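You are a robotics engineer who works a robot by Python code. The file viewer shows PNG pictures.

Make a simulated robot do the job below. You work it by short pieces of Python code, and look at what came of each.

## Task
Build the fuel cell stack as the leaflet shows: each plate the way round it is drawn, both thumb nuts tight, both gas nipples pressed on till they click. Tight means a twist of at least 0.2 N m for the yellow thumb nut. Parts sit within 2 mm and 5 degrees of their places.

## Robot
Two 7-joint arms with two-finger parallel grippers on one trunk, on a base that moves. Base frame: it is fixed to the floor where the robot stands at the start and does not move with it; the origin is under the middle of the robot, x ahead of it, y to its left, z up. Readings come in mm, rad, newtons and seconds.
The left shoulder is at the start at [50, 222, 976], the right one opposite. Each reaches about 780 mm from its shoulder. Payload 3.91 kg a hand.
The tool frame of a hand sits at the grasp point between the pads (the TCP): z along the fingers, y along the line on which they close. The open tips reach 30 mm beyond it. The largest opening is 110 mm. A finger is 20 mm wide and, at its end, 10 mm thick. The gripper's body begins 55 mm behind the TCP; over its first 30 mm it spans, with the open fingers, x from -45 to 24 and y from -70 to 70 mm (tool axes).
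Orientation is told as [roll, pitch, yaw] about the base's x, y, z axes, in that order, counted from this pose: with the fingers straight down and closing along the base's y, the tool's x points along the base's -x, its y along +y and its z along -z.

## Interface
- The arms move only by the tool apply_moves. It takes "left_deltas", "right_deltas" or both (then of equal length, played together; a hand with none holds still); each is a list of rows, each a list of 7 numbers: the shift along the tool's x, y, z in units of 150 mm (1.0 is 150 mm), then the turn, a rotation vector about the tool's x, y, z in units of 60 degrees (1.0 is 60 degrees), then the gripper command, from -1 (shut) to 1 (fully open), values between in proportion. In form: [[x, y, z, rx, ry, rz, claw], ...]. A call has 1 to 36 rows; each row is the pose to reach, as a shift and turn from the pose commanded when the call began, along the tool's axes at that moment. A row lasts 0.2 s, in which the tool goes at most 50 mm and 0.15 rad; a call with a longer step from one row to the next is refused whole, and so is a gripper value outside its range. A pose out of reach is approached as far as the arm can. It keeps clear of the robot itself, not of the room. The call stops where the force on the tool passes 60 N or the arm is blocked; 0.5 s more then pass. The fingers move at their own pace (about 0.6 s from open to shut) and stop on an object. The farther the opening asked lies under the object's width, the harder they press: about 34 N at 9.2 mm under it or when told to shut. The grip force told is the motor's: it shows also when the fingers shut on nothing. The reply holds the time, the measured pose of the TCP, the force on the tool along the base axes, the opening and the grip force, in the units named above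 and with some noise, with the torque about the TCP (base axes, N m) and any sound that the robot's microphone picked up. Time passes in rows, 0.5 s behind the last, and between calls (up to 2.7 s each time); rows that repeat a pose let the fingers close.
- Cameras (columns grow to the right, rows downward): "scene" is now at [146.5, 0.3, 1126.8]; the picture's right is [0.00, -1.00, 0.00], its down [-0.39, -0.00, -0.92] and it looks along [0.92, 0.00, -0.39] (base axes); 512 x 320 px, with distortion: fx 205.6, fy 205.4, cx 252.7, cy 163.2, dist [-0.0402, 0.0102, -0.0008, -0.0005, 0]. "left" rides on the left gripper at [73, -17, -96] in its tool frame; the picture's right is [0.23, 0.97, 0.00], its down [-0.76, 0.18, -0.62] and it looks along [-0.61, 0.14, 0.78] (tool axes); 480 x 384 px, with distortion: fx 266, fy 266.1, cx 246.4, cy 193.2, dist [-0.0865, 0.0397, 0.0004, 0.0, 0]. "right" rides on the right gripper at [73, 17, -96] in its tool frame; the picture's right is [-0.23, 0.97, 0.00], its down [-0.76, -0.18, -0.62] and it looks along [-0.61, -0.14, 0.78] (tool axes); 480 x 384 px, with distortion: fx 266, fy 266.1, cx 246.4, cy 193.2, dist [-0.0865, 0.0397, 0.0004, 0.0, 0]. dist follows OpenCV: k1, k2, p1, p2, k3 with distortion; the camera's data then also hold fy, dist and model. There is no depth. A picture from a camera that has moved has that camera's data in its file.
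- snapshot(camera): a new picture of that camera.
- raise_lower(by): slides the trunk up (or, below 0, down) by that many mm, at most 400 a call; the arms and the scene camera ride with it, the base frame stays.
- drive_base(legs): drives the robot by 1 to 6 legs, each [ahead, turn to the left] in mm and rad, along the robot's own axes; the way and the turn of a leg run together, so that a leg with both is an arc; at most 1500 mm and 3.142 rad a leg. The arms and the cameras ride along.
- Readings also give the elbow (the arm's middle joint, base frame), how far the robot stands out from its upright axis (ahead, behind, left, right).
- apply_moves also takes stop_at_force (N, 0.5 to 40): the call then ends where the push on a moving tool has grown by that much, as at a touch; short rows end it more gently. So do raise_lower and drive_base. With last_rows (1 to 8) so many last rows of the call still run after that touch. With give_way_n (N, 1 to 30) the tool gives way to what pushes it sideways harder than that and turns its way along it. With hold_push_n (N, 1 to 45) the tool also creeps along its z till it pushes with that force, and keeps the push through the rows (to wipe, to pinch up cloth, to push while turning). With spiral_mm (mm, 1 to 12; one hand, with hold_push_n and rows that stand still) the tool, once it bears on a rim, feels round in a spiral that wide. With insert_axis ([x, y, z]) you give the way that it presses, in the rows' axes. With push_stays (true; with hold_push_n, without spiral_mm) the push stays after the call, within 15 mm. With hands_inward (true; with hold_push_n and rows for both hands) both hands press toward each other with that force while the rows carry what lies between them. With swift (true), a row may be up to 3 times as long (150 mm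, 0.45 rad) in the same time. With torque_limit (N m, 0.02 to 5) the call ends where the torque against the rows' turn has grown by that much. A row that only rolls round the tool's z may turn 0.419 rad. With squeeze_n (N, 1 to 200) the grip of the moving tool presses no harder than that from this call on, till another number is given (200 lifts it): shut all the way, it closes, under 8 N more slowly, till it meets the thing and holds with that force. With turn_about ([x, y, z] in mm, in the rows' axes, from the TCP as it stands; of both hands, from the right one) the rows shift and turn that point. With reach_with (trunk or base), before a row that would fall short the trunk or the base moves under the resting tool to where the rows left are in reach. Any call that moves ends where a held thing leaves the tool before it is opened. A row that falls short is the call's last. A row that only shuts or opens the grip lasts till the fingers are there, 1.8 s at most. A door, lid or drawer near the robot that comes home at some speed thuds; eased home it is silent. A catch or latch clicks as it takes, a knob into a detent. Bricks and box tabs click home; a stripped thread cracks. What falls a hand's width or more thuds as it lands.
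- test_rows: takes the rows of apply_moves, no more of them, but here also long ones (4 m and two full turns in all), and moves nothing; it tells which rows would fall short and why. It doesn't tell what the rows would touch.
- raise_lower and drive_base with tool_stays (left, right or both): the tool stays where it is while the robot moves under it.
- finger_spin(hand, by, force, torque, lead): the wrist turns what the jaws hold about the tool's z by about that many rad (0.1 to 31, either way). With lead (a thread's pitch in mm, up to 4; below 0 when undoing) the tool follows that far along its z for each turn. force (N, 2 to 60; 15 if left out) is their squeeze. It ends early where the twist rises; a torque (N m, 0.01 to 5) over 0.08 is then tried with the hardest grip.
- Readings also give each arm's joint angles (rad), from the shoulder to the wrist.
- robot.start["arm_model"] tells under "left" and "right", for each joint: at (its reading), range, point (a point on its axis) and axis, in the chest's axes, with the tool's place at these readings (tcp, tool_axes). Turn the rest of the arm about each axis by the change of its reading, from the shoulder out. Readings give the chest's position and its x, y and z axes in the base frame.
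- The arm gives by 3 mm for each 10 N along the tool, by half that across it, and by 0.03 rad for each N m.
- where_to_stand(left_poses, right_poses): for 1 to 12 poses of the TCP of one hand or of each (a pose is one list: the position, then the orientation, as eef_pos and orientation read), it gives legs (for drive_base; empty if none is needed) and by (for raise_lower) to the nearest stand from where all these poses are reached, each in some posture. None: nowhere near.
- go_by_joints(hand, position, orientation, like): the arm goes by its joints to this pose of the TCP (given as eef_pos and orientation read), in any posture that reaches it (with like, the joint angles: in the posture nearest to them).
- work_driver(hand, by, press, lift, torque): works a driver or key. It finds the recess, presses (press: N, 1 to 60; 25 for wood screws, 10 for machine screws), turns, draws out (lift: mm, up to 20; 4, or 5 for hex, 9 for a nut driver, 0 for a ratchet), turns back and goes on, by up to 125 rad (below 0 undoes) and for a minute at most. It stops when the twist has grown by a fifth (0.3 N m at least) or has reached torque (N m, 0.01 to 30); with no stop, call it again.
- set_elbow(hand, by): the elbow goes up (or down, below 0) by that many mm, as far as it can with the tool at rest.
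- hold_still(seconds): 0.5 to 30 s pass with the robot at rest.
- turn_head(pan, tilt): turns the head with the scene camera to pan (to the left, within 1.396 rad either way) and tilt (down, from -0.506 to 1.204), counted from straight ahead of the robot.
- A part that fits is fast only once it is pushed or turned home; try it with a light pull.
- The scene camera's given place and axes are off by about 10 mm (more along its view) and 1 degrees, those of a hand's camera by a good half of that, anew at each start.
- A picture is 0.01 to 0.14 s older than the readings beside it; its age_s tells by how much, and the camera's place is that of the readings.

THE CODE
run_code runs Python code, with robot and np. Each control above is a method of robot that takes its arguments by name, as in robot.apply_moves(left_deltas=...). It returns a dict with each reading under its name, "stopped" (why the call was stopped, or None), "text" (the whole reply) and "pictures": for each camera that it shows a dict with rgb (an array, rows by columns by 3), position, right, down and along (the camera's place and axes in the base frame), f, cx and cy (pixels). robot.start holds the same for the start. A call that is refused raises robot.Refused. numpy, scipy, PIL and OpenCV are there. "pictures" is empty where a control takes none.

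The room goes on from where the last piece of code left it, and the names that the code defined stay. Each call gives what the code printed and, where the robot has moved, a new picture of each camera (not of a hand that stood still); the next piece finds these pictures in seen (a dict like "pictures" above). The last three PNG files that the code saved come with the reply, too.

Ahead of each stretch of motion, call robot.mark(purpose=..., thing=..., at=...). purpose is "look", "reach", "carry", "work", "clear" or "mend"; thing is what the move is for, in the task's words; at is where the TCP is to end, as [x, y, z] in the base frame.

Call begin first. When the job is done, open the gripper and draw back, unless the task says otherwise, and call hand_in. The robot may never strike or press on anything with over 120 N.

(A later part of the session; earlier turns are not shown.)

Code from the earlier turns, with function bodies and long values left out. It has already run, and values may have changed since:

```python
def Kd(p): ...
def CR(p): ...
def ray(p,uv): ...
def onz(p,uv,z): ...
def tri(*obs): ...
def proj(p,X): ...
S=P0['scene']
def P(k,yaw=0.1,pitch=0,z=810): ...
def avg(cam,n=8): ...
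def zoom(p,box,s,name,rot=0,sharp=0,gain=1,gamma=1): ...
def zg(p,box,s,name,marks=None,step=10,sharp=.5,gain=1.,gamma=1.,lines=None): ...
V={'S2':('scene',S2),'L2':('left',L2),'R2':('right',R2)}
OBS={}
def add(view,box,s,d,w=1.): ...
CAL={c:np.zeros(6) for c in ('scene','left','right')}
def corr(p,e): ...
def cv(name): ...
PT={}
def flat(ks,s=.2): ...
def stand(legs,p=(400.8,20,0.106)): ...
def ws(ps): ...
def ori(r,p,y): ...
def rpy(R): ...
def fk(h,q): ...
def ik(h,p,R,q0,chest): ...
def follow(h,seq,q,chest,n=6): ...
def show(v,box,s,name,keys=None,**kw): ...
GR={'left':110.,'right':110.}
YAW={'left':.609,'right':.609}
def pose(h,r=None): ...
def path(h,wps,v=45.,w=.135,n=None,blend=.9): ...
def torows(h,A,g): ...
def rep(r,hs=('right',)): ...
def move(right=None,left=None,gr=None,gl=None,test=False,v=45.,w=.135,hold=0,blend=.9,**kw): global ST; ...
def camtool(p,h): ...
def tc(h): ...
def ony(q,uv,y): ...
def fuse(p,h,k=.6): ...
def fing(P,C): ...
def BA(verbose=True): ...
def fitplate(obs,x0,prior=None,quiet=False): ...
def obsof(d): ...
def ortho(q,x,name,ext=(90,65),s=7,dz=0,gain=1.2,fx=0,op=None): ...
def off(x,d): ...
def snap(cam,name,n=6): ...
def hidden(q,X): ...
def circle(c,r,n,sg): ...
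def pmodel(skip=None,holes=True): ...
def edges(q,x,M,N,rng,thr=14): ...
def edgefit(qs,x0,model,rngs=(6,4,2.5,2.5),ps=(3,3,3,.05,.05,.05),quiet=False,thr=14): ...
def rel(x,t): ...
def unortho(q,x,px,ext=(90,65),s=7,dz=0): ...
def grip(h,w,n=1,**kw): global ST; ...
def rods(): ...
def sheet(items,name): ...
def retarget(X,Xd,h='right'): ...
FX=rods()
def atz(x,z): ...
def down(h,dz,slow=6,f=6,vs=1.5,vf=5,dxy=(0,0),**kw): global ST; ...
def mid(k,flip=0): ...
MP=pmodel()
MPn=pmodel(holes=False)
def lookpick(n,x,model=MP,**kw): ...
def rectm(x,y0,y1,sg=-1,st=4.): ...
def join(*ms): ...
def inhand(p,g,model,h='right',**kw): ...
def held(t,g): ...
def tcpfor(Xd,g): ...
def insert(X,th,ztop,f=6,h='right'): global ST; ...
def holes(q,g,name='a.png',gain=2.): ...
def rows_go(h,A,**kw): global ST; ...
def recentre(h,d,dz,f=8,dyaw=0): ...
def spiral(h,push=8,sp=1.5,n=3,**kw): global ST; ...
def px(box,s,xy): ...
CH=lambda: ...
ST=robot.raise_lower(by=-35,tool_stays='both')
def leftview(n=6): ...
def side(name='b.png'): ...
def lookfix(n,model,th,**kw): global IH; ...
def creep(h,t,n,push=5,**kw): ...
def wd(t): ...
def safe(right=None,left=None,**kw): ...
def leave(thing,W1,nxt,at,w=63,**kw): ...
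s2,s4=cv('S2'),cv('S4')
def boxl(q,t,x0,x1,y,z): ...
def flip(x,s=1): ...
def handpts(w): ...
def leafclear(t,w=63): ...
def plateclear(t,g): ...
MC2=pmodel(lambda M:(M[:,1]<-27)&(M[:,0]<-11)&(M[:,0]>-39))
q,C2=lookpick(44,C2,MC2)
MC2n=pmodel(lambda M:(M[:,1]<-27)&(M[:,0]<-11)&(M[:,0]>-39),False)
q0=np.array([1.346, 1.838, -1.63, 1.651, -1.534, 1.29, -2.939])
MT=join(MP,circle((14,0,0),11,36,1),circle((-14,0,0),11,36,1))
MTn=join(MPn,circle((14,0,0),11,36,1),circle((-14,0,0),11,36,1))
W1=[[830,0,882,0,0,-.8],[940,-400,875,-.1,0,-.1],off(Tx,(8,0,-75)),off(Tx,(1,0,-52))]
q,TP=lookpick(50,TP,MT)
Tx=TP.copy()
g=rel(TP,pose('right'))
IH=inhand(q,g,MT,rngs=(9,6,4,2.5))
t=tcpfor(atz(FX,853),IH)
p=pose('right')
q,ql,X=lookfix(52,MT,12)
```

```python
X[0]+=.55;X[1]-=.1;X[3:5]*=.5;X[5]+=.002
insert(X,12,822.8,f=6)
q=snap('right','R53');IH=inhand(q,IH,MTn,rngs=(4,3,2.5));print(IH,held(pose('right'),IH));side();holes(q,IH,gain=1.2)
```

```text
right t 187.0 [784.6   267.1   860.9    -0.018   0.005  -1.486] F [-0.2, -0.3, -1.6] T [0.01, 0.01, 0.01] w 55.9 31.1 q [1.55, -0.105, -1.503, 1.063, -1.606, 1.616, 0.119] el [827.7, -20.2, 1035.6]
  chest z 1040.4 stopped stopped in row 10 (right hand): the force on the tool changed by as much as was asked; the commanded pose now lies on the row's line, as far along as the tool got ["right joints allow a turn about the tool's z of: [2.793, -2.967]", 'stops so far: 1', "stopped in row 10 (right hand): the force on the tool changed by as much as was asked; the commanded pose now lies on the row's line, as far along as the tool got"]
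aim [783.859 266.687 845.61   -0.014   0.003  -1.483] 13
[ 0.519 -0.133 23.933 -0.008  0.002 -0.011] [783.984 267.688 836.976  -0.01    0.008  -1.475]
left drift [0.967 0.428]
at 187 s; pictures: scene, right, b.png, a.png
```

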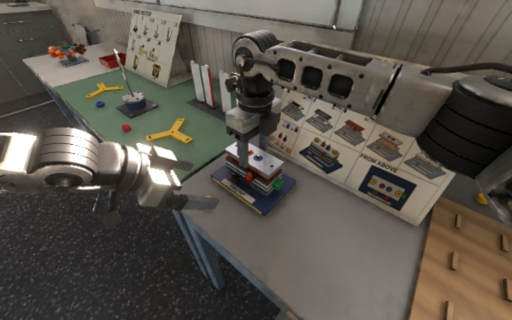

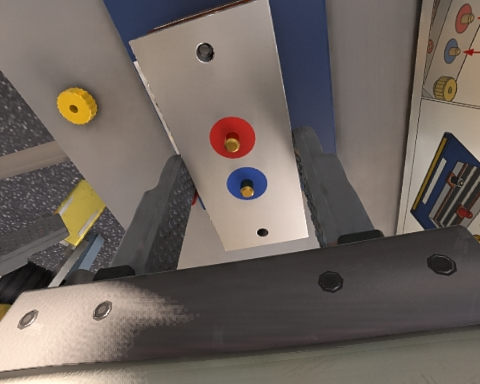

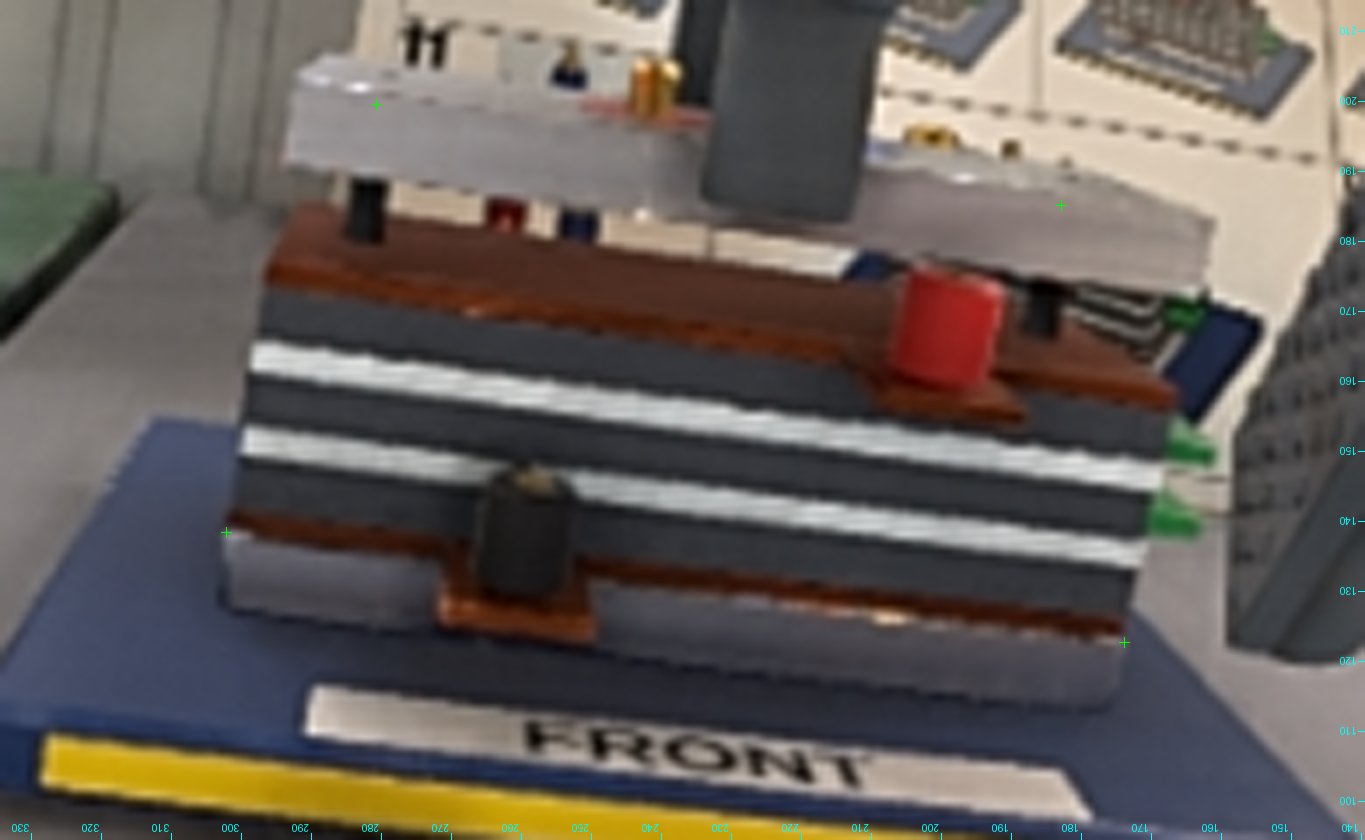

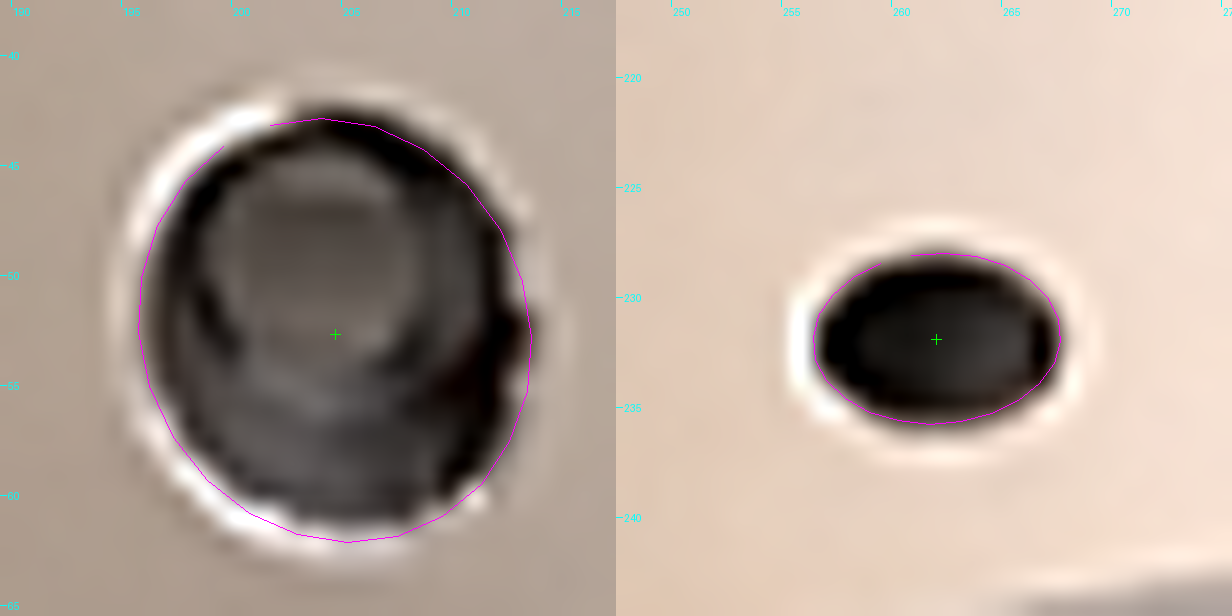

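```python
p=pose('right');X=held(p,IH);Xd=off(X,(.45,-.55,0));Xd[5]+=.007;Xd[3:5]*=.4;t=retarget(X,Xd)
creep('right',t,10,push=6)
q=snap('right','R54');IH=inhand(q,IH,MTn,rngs=(4,3,2.5));print(IH,held(pose('right'),IH));side();holes(q,IH,gain=1.2)
```

```text
right t 189.2 [784.3   267.6   847.8    -0.006   0.001  -1.477] F [-0.8, -1.1, 3.4] T [0.04, -0.16, -0.01] w 55.9 31.0 q [1.531, -0.112, -1.524, 1.058, -1.625, 1.597, 0.113] el [822.3, -18.4, 1032.1]
  chest z 1040.5 stopped None ['left_mean force: [0.03, 0.09, 0.17]', 'right_mean force: [-0.05, -0.27, -0.02]', "right joints allow a turn about the tool's z of: [2.793, -2.967]", 'stops so far: 1']
[ 0.372 -0.171 24.098 -0.007  0.006 -0.01 ] [783.948 267.964 823.704   0.002   0.007  -1.467]
left drift [1.196 0.232]
at 189 s; pictures: scene, right, b.png, a.png
```

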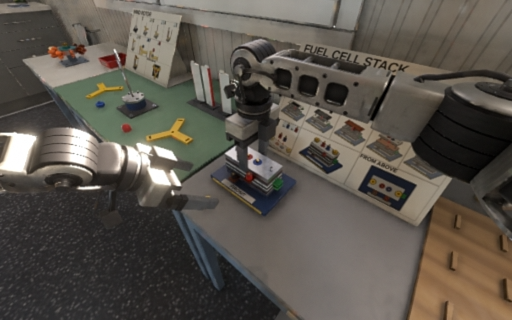

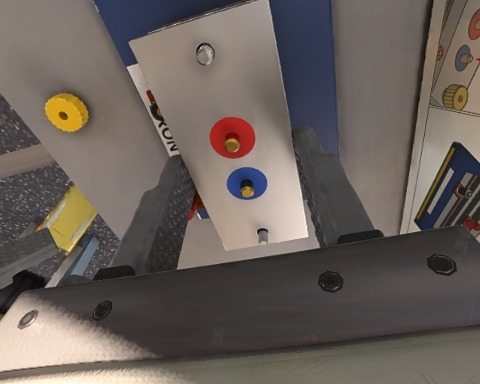

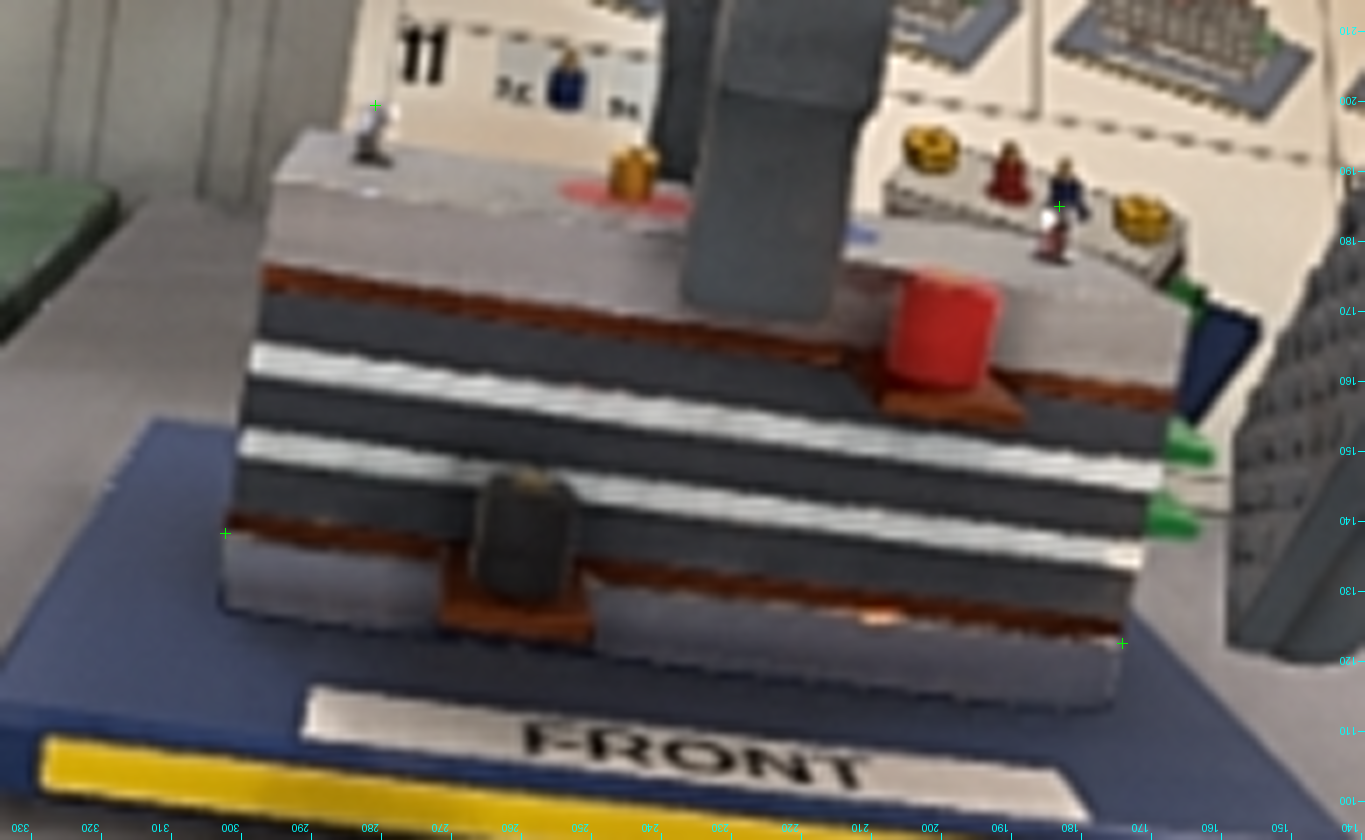

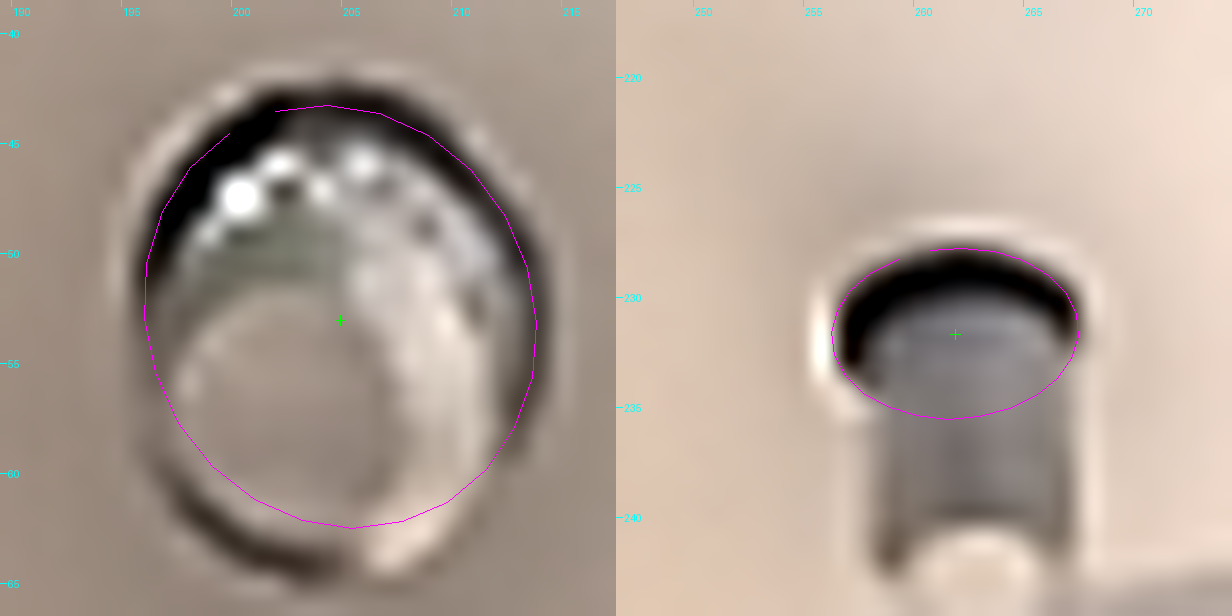

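```python
TOP=held(pose('right'),IH);TOP[3:5]=0;print(TOP)
s0=corr(S,CAL['scene'])
print('wall foot',onz(s2,(340,149),751),onz(s4,(260,123),751))
print('sill',tri((s0,(277,93)),(s4,(235,35))),tri((s0,(277,103)),(s4,(236,57))))
print('nut2',PT['nut2'],onz(s4,OBS[('S4','nut2')][0],764.5),onz(s2,OBS[('S2','nut2')][0],764.5),onz(cv('S8'),(506,178),764.5))
sheet([(s0,(290,100),35,9,dict(gain=1.2)),(s4,(260,55),50,7,dict(gain=1.2))],'a.png')
N2=np.r_[onz(s4,OBS[('S4','nut2')][0],764.5),0,0,-.1]
print([leafclear(off(N2,(0,0,-z)),44)[0] for z in (21,40,70)])
move([atz(pose('right'),890),[850,-60,885,0,0,-.6],off(N2,(90,-25,-100)),off(N2,(0,0,-55)),off(N2,(0,0,-21))],test=True,blend=.6)
```

```text
[783.948 267.964 823.704   0.      0.     -1.467]
wall foot [1215.053 -204.811  751.   ] [1227.729 -182.056  751.   ]
sill (array([1057.523,  -95.432, 1038.721]), [2.5, 2.5]) (array([1077.591,  -98.409,  994.447]), [2.9, 2.9])
nut2 [1139.861 -158.923  763.096] [1137.209 -158.497  764.5  ] [1137.661 -158.16   764.5  ] [1140.388 -157.064  764.5  ]
[np.float64(40.8), np.float64(40.8), np.float64(40.8)]
18 rows every row is in reach
at 189 s; pictures: scene, a.png
```

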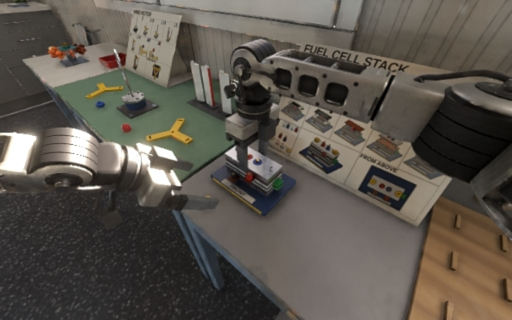

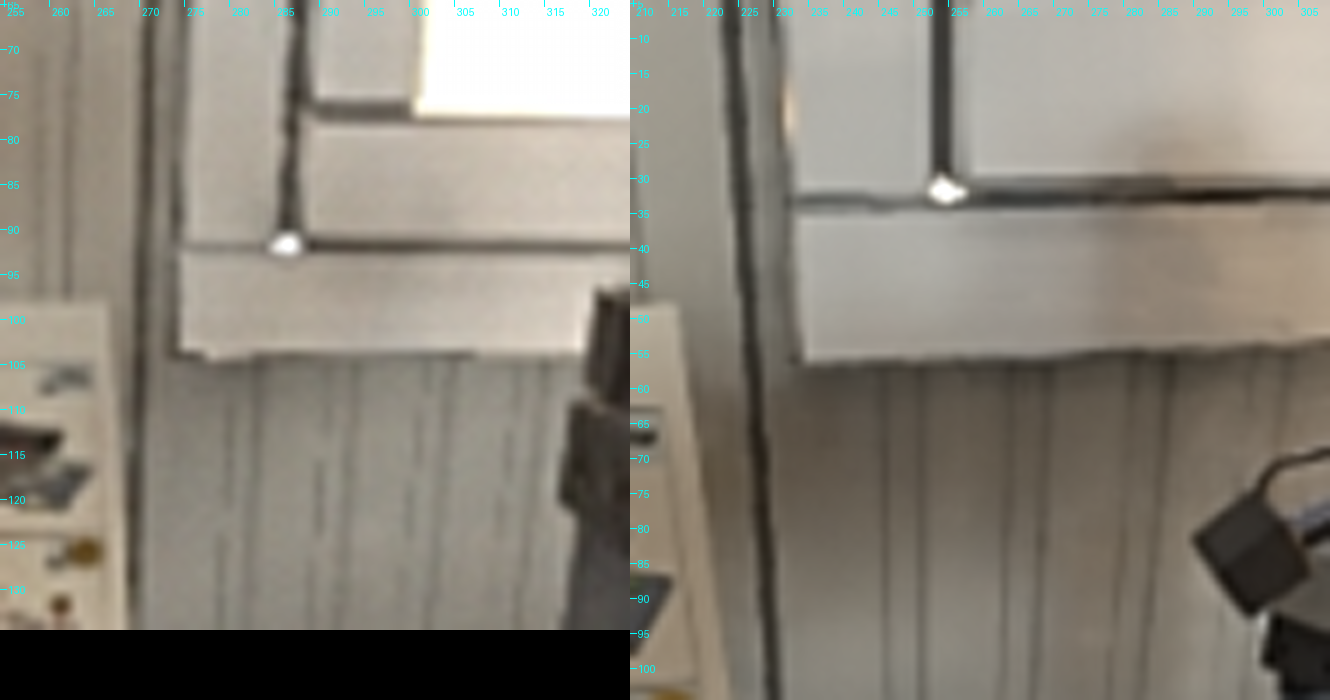

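```python
print(tri((s0,(274.5,92)),(s4,(233.3,34))),tri((s0,(274.5,104.3)),(s4,(234.3,56.5))),tri((s0,(286.5,91.7)),(s4,(254.5,31.7))))
nw=np.array([np.cos(.108),np.sin(.108),0])
def line2d(q,uv):
    o,v=ray(q,uv);return np.array([o@nw,o[2]]),np.array([v@nw,v[2]])
def cut(a,b):
    t=np.linalg.solve(np.c_[a[1],-b[1]],b[0]-a[0]);return a[0]+t[0]*a[1]
l4=cv('L4');zg(l4,(0,120,110,290),6,'a.png',gain=1.3)
print(cut(line2d(s2,(380,85.5)),line2d(l4,(20,220))),cut(line2d(s4,(260,56)),line2d(l4,(20,220))),'table back',onz(s4,(260,123),751)@nw,'nut',N2[:3]@nw)
```

```text
(array([1199.14 ,  -99.377, 1028.16 ]), [0.0, 0.0]) (array([1226.354, -102.923,  967.498]), [2.5, 2.5]) (array([1300.671, -171.6  , 1022.369]), [1.8, 1.8])
[1233.205  961.617] [1236.033  962.012] table back 1200.9519882330378 nut 1113.498437068061
at 189 s; pictures: a.png
```

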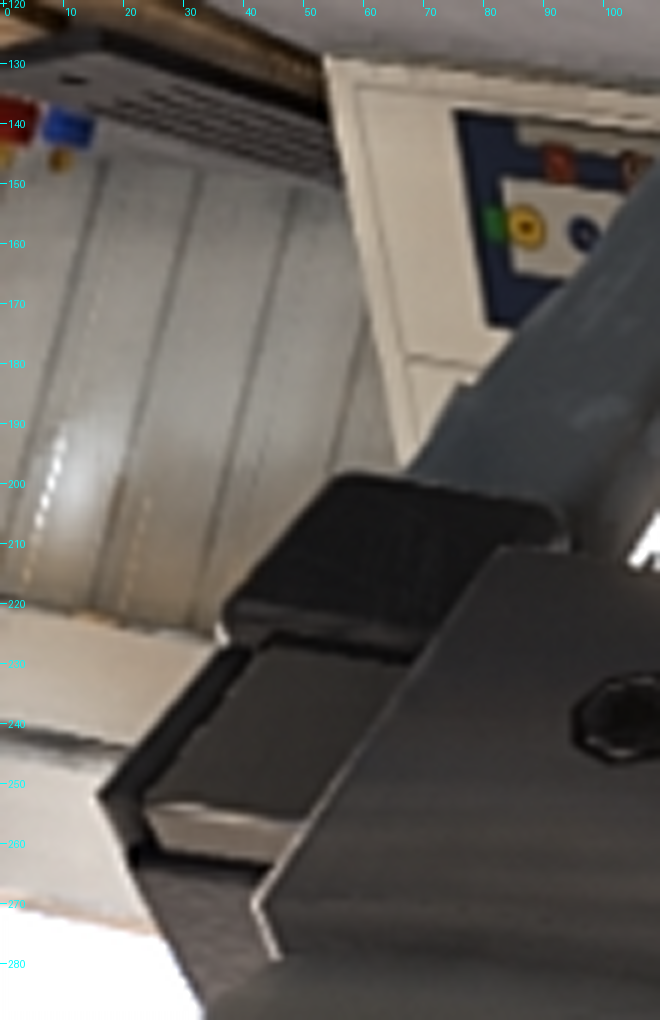

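```python
def leave(thing,W1,nxt,at,w=63,zup=892,h='right',g=None,**kw):
    p=pose(h);W1=[atz(p,zup)]+W1
    a=dict(v=kw.get('v',45.),w=kw.get('w',.135),blend=.6);A=path(h,W1,**a);n=len(A)
    tx=robot.test_rows(**{h+'_deltas':torows(h,A[::-1][::1+(n-1)//36][::-1],GR[h])})['text']
    if not tx.startswith('every row'): raise RuntimeError(tx)
    robot.mark(purpose='clear',thing=thing,at=W1[0][:3].tolist())
    if w: grip(h,w)
    robot.mark(purpose='reach',thing=nxt,at=[float(x) for x in at[:3]]);W1[0]=atz(pose(h),zup)
    return move(**{h:W1,'g'+h[0]:g},blend=.6,**kw)
leave('top end plate',[[850,-60,885,0,0,-.6],off(N2,(90,-25,-100)),off(N2,(3,0,-55))],'far yellow thumb nut',off(N2,(0,0,-21.5)),w=64,g=44)
q=snap('right','R55');zg(q,(150,70,340,220),7,'a.png',marks=proj(q,[N2[:3]]),gain=1.4)
```

```text
right t 190.6 [784.5   267.6   848.     -0.006   0.001  -1.477] F [-0.1, 0.0, 0.1] T [0.05, -0.01, 0.01] w 63.8 0.0 q [1.532, -0.112, -1.522, 1.059, -1.623, 1.597, 0.113] el [822.3, -18.4, 1032.1]
  chest z 1040.5 stopped None ['left_mean force: [-0.04, -0.25, 0.12]', 'right_mean force: [0.07, 0.11, -0.67]', "right joints allow a turn about the tool's z of: [2.793, -2.967]", 'stops so far: 1']
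right t 194.4 [1133.9   -157.     816.4     -0.003    0.      -0.097] F [0.3, -0.9, -0.2] T [-0.02, 0.03, -0.02] w 44.0 0.0 q [1.44, 0.986, -1.464, 1.054, -1.634, 1.536, -2.372] el [896.9, -322.9, 1021.2]
  chest z 1040.4 stopped None ["right joints allow a turn about the tool's z of: [5.411, -0.524]", 'stops so far: 1']
at 194 s; pictures: scene, right, a.png
```

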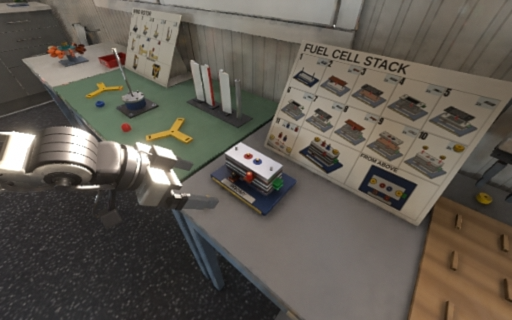

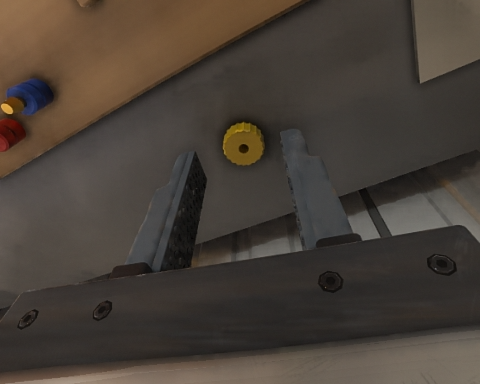

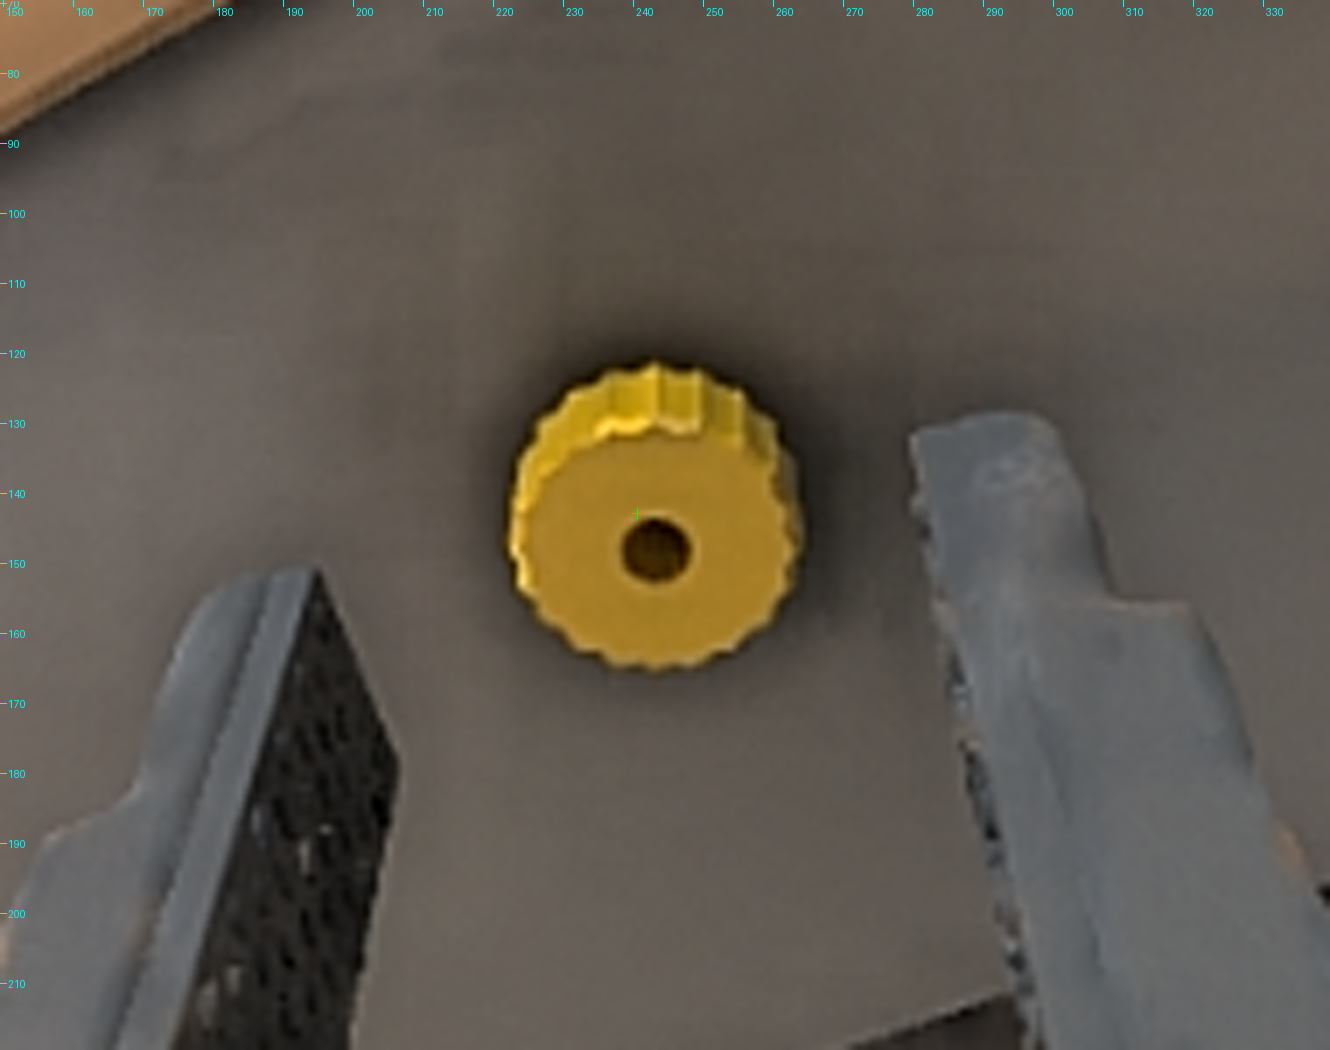

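```python
# finger centre against held plate, from the left camera's side views (edge columns read from the enlargements)
ql=dict(cv('L8'));ql['cx']+=.9;ql['cy']+=.2
def along_front(xy,yoff,box=(140,150),s=8,xo=0):
    R=ori(*FX[3:]);o,v=ray(ql,px(box,s,xy));o=R.T@(o-FX[:3]);v=R.T@v;return (o+v*(yoff+xo-o[1])/v[1])
for nm,ih,xo,a,b,f1,f2 in [('R32',.36,0,(168,333),(1220,490),(560,405),(749,430)),('R42',-18.07,-.4,(165,322),(1220,480),(719,410),(906,432)),('R52',.52,-1,(151,367),(1212,530),(558,450),(735,470))]:
    A,B=along_front(a,-28,xo=xo),along_front(b,-28,xo=xo);F1,F2=along_front(f1,-36.5,xo=xo),along_front(f2,-28,xo=xo)
    print(nm,'len',B[0]-A[0],'finger w',F2[0]-F1[0],'finger centre in my tool frame',(F1[0]+F2[0])/2-(A[0]+B[0])/2+ih)
# static plates seen under different wrist angles
for v in ('R4','R5','R6','R21','R22','R23','R25','R44'):
    print(v,V[v][1]['tcp']['right'][5],end=' ');x=edgefit(cv(v),atz(C2,757.7),MC2,ps=(3,3,.05,.001,.001,.02))
```

```text
R32 len 128.3926290766191 finger w 20.817864088918213 finger centre in my tool frame -1.1092887539814273
R42 len 128.68724924336803 finger w 20.753381728921834 finger centre in my tool frame -0.7930391886637445
R52 len 128.91482689481973 finger w 19.18296206115575 finger centre in my tool frame -0.24035032787620336
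R4 -1.03 edgefit [ 996.073 -411.335  757.694    0.       0.       0.21 ] n [78] med 0.15 in 0.98
R5 -1.029 edgefit [ 996.03  -411.715  757.7     -0.      -0.       0.207] n [30] med 0.12 in 0.97
R6 -1.033 edgefit [ 996.132 -411.323  757.707    0.       0.009    0.205] n [72] med 0.15 in 0.95
R21 -4.543185307179586 edgefit [ 997.555 -406.921  757.706    0.       0.       0.214] n [87] med 0.07 in 1.0
R22 -4.540185307179586 edgefit [ 996.86  -407.886  757.686   -0.001   -0.       0.211] n [88] med 0.08 in 1.0
R23 -4.5551853071795865 edgefit [1000.559 -407.313  757.722    0.006   -0.01     0.206] n [122] med 0.12 in 0.93
R25 -4.5551853071795865 edgefit [ 998.591 -408.114  758.54    -0.      -0.008    0.208] n [132] med 0.09 in 0.91
R44 0.211 edgefit [ 996.531 -409.252  757.687    0.      -0.007    0.214] n [115] med 0.18 in 0.83
at 194 s; pictures: none, as the robot has not moved
```

```python
AX=np.array([-.8,-.15])
q=cv('R55');N2=np.r_[onz(q,(243.2,148.2),764),0,0,-.1];print(N2,np.linalg.norm(onz(q,px((150,70),7,(510,560)),764)-onz(q,px((150,70),7,(802,545)),764)))
g=off(N2,(-AX[0],-AX[1],-21.5));robot.mark(purpose='reach',thing='far yellow thumb nut',at=g[:3].tolist())
safe([atz(g,g[2]+15),g],v=6,blend=.5,stop_at_force=5)
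q=snap('right','R56')
def blob(q,uv,r=9,dark=True,ch=None):
    im=q['rgb'].mean(2) if ch is None else q['rgb']@np.array(ch,float);uv=np.array(uv,float)
    for it in range(5):
        Y,X_=np.mgrid[:im.shape[0],:im.shape[1]];m=(X_-uv[0])**2+(Y-uv[1])**2<r*r;a=im[m];lo,hi=np.percentile(a,[25,70]) if dark else np.percentile(a,[30,85])
        w=np.clip(((hi-a) if dark else (a-lo))/(hi-lo)*2-.5,0,1);uv=np.array([(w*X_[m]).sum(),(w*Y[m]).sum()])/w.sum()
    return uv
uv=blob(q,proj(q,N2[:3])[0]);print(uv,onz(tc('right'),uv,21.5),tri((q,uv),(cv('R55'),(243.2,148.2))))
zg(q,(170,110,330,240),7,'a.png',marks=[uv],gain=1.4)
```

```text
[1141.395 -158.319  764.       0.       0.      -0.1  ] 25.510686339059863
right t 196.3 [1141.8   -158.8    786.9     -0.004   -0.001   -0.098] F [0.0, 0.0, -0.9] T [0.02, 0.04, 0.0] w 44.0 0.0 q [1.384, 0.953, -1.47, 0.981, -1.635, 1.47, -2.409] el [898.1, -314.3, 1008.5]
  chest z 1040.4 stopped None ["right joints allow a turn about the tool's z of: [5.411, -0.524]", 'stops so far: 1']
[239.648 163.507] [ 1.329  0.031 21.5  ] (array([1141.333, -158.39 ,  764.022]), [0.1, 0.1])
at 196 s; pictures: scene, right, a.png
```

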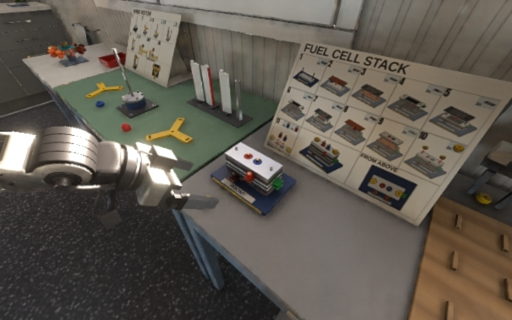

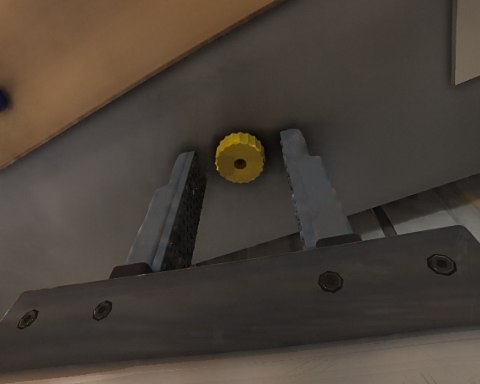

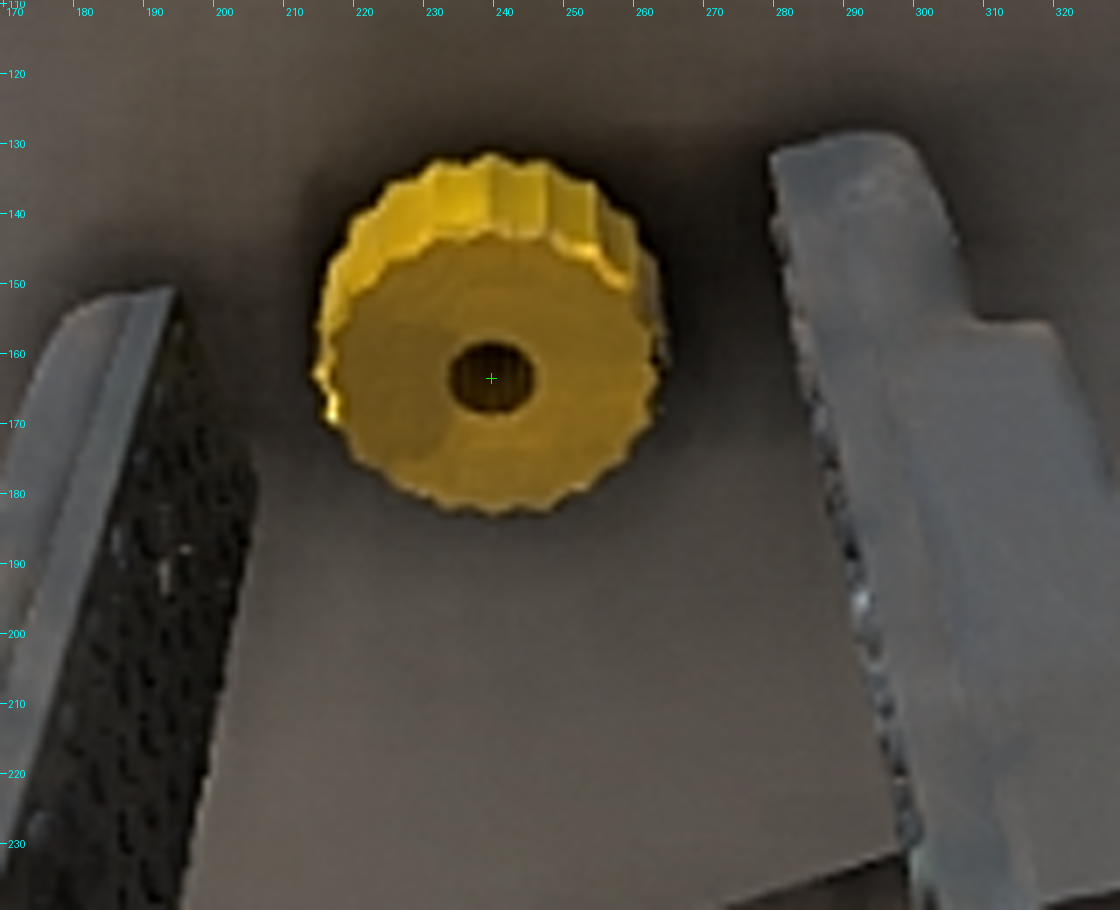

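```python
c=tc('right');print(np.linalg.norm(onz(c,px((170,110),7,(311,375)),22.9)-onz(c,px((170,110),7,(662,370)),22.9)),onz(c,uv,22.9))
p=pose('right');t=off(p,(1.25,.2,1.3))
ST=robot.apply_moves(right_deltas=torows('right',np.array([t]*4),[44,20,20,20]));GR['right']=20;rep(ST)
q=snap('right','R57');uv=blob(q,uv);print(uv,onz(c,uv,21.6),onz(q,uv,764))
zg(q,(170,110,330,240),7,'a.png',marks=[uv],gain=1.4,lines=[proj(c,circle(onz(c,uv,21.6)+[0,0,d],12.7,40,1)[0]) for d in (0,14)])
```

```text
25.343342744416464 [ 0.485 -0.222 22.9  ]
right t 197.4 [1140.6   -157.7    785.2     -0.004   -0.001   -0.098] F [-1.0, -0.9, -0.3] T [-0.02, -0.03, -0.02] w 25.2 18.6 q [1.382, 0.953, -1.47, 0.986, -1.635, 1.468, -2.405] el [900.2, -314.5, 1008.2]
  chest z 1040.4 stopped None ['left_mean force: [-0.04, 0.14, -0.15]', 'right_mean force: [0.25, 0.14, -0.27]', "right joints allow a turn about the tool's z of: [5.411, -0.524]", 'stops so far: 1']
[240.605 166.88 ] [-0.783 -0.024 21.6  ] [1140.973 -157.844  764.   ]
at 197 s; pictures: scene, right, a.png
```

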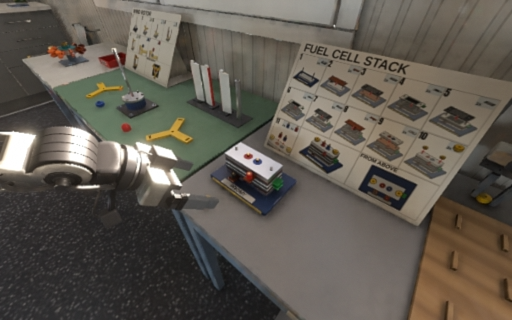

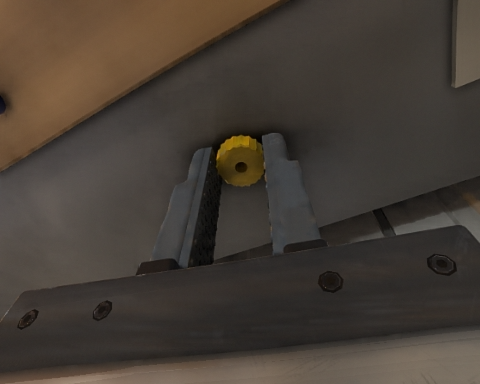

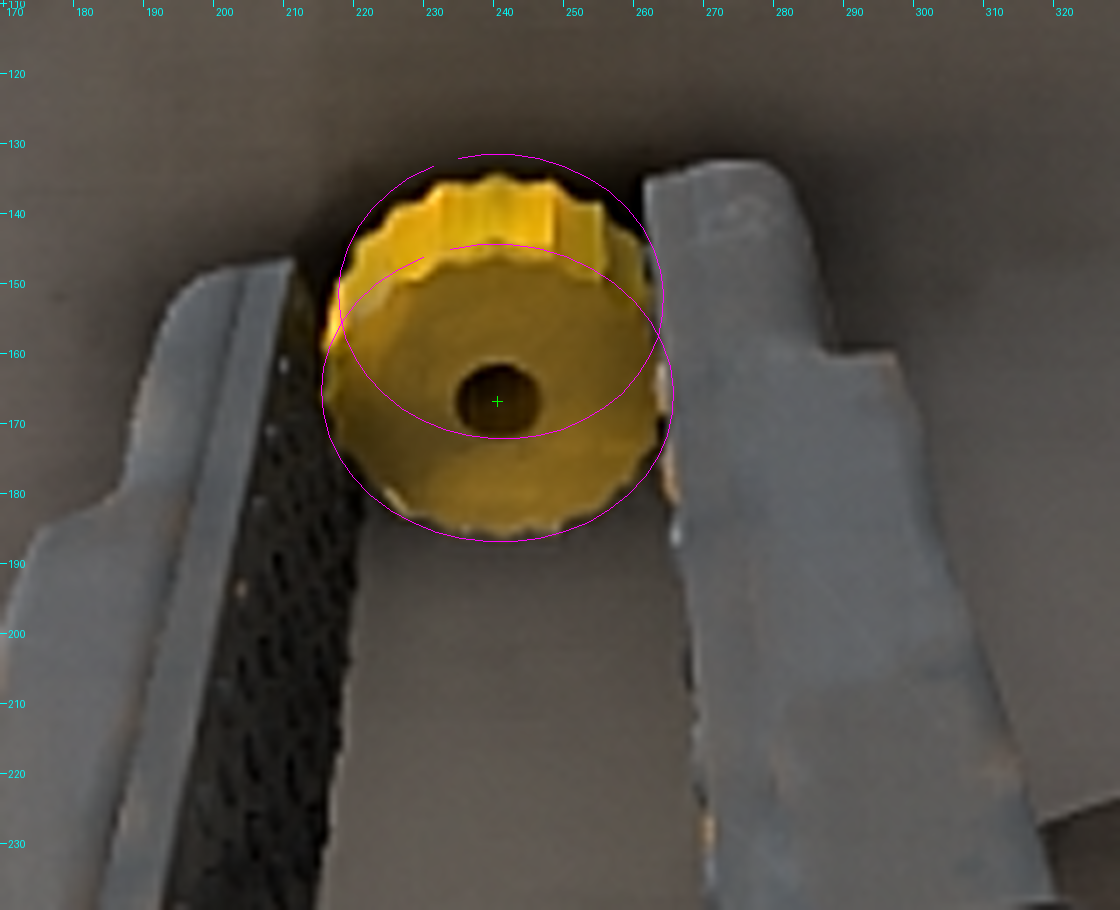

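```python
NH=np.r_[onz(c,uv,21.6),0,0,0]
RR=np.r_[PT['tipR'][:2]+[0,-.3],832.5,0,0,1.25]
t=tcpfor(atz(RR,832.5+12+8),NH);p=pose('right')
robot.mark(purpose='carry',thing='far yellow thumb nut',at=atz(t,861)[:3].tolist())
W1=[p+[-5,-3,50,0,0,0],[990,-185,875,0,0,0],[860,-90,890,0,0,.4],[800,130,892,0,0,1.1],atz(t,t[2]+8),t]
print(min(leafclear(a,26)[0] for a in path('right',W1,blend=.5)))
safe(W1,blend=.5)
q=snap('right','R58');T1=edgefit(q,TOP,MTn);ortho(q,T1,'a.png');ql=side()
```

```text
40.9
right t 201.3 [789.7   214.2   875.9     0.001  -0.002   1.252] F [-0.5, -0.2, 0.5] T [0.0, 0.0, -0.02] w 25.2 18.2 q [1.553, 0.087, -1.47, 1.384, -1.607, 1.665, -2.491] el [862.2, -63.9, 1040.0]
  chest z 1040.7 stopped None ["right joints allow a turn about the tool's z of: [5.585, -0.524]", 'stops so far: 1']
edgefit [785.929 270.424 822.805  -0.002   0.006  -1.465] n [61] med 0.07 in 0.94
left drift [0.79  0.166]
at 201 s; pictures: scene, right, a.png, b.png
```

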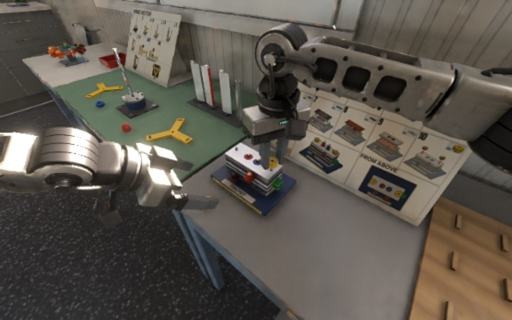

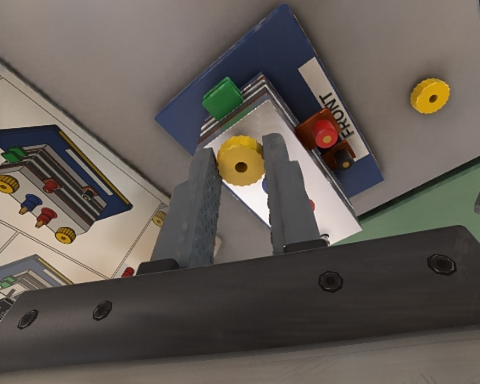

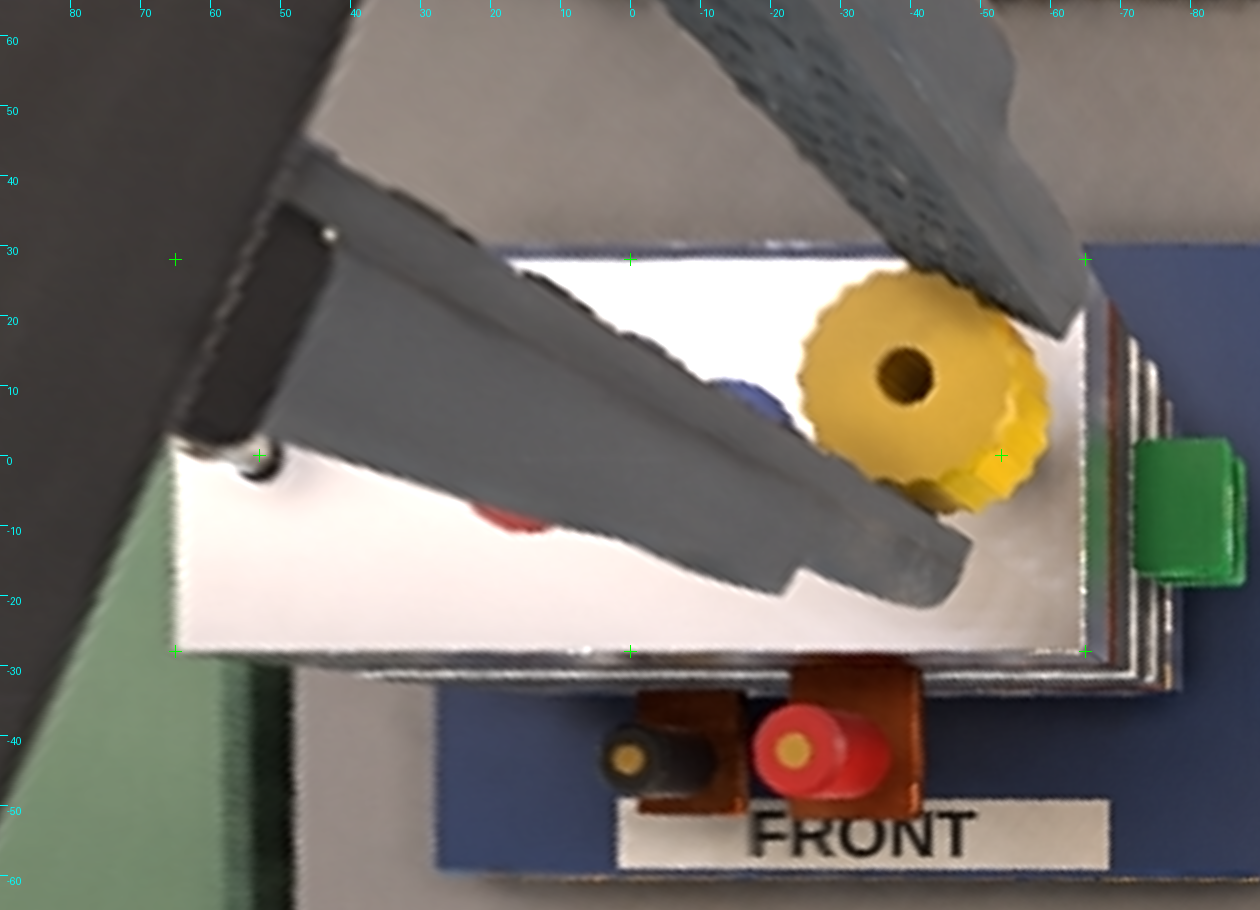

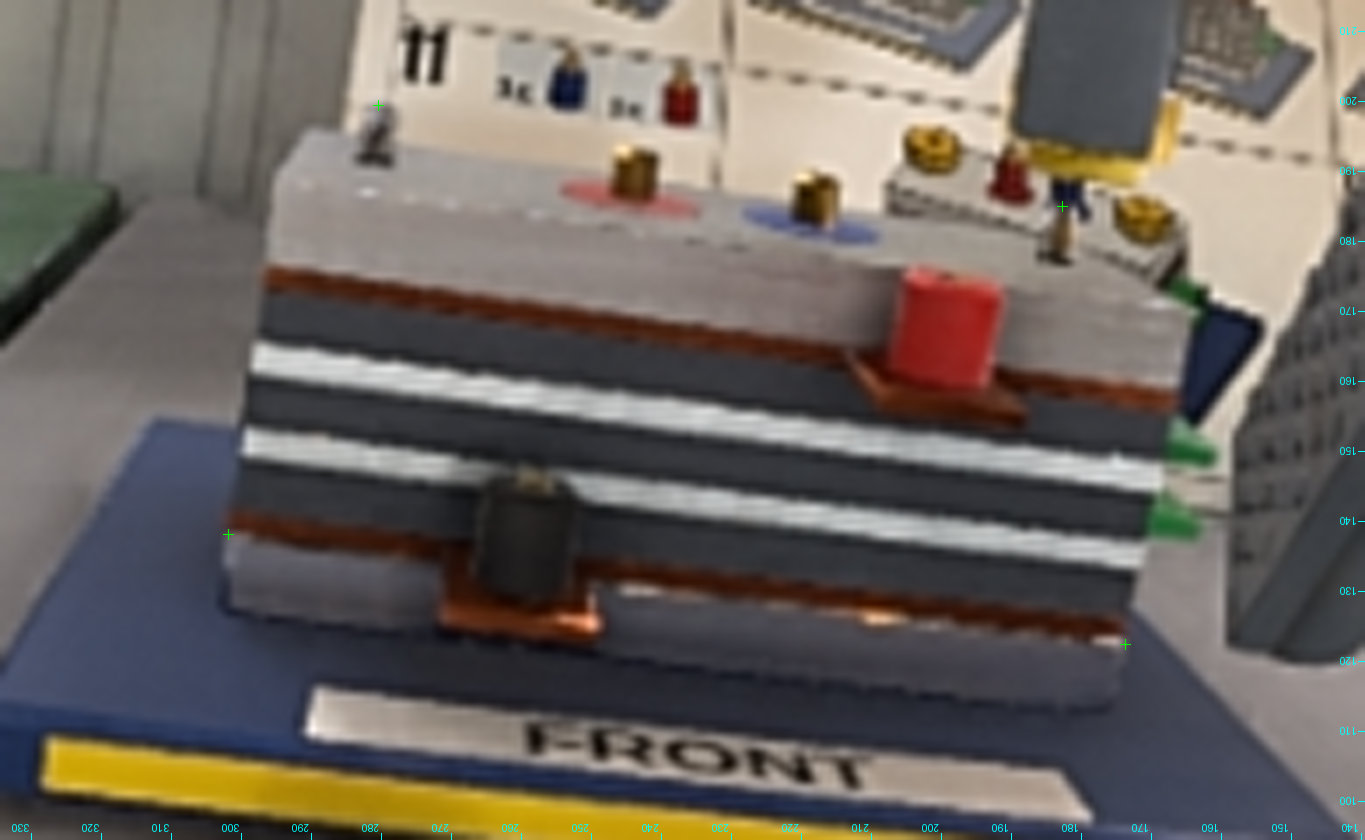

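```python
def toolpose(q,h='right'):
    Rt=CR(q)@CR(tc(h)).T;o=rpy(Rt);o[2]+=2*np.pi*np.round((YAW[h]-o[2])/2/np.pi);return np.r_[q['position']-Rt@tc(h)['position'],o]
uv=blob(q,uv);print(uv)
Xn=held(toolpose(q),NH);d=off(T1,(-53,0,0))[:2]-Xn[:2];print(Xn,d)
p=pose('right');t=p.copy();t[:2]+=d+[0,.1];t[3:5]=0
rows_go('right',[atz(p+(t-p)*.7,p[2]-.5),atz(t,p[2]-1.5)]+[atz(t,p[2]-z) for z in np.arange(3,19,1.5)],stop_at_force=4)
q=snap('right','R59');T1=edgefit(q,T1,MTn);uv=blob(q,uv);print(uv);Xn=held(toolpose(q),NH);print(Xn,off(T1,(-53,0,0))[:3]-Xn[:3]);ql=side()
```

```text
[240.671 166.82 ]
[789.865 215.665 853.836   0.     -0.003   1.253] [1.642 2.054]
right t 203.4 [791.    216.4   869.7     0.001  -0.003   1.25 ] F [0.4, 0.3, 0.1] T [-0.03, -0.01, 0.01] w 25.2 18.2 q [1.546, 0.084, -1.475, 1.368, -1.616, 1.655, -2.501] el [861.6, -62.1, 1034.8]
  chest z 1040.7 stopped stopped in row 8 (right hand): the force on the tool changed by as much as was asked; the commanded pose now lies on the row's line, as far along as the tool got ["right joints allow a turn about the tool's z of: [5.585, -0.349]", 'stops so far: 1', "stopped in row 8 (right hand): the force on the tool changed by as much as was asked; the commanded pose now lies on the row's line, as far along as the tool got"]
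edgefit [784.621 271.83  822.045   0.      0.001  -1.466] n [62] med 0.06 in 0.96
[240.666 166.817]
[791.799 217.87  848.123   0.001  -0.003   1.25 ] [ -1.65    1.249 -26.122]
left drift [0.991 0.281]
at 203 s; pictures: scene, right, b.png
```

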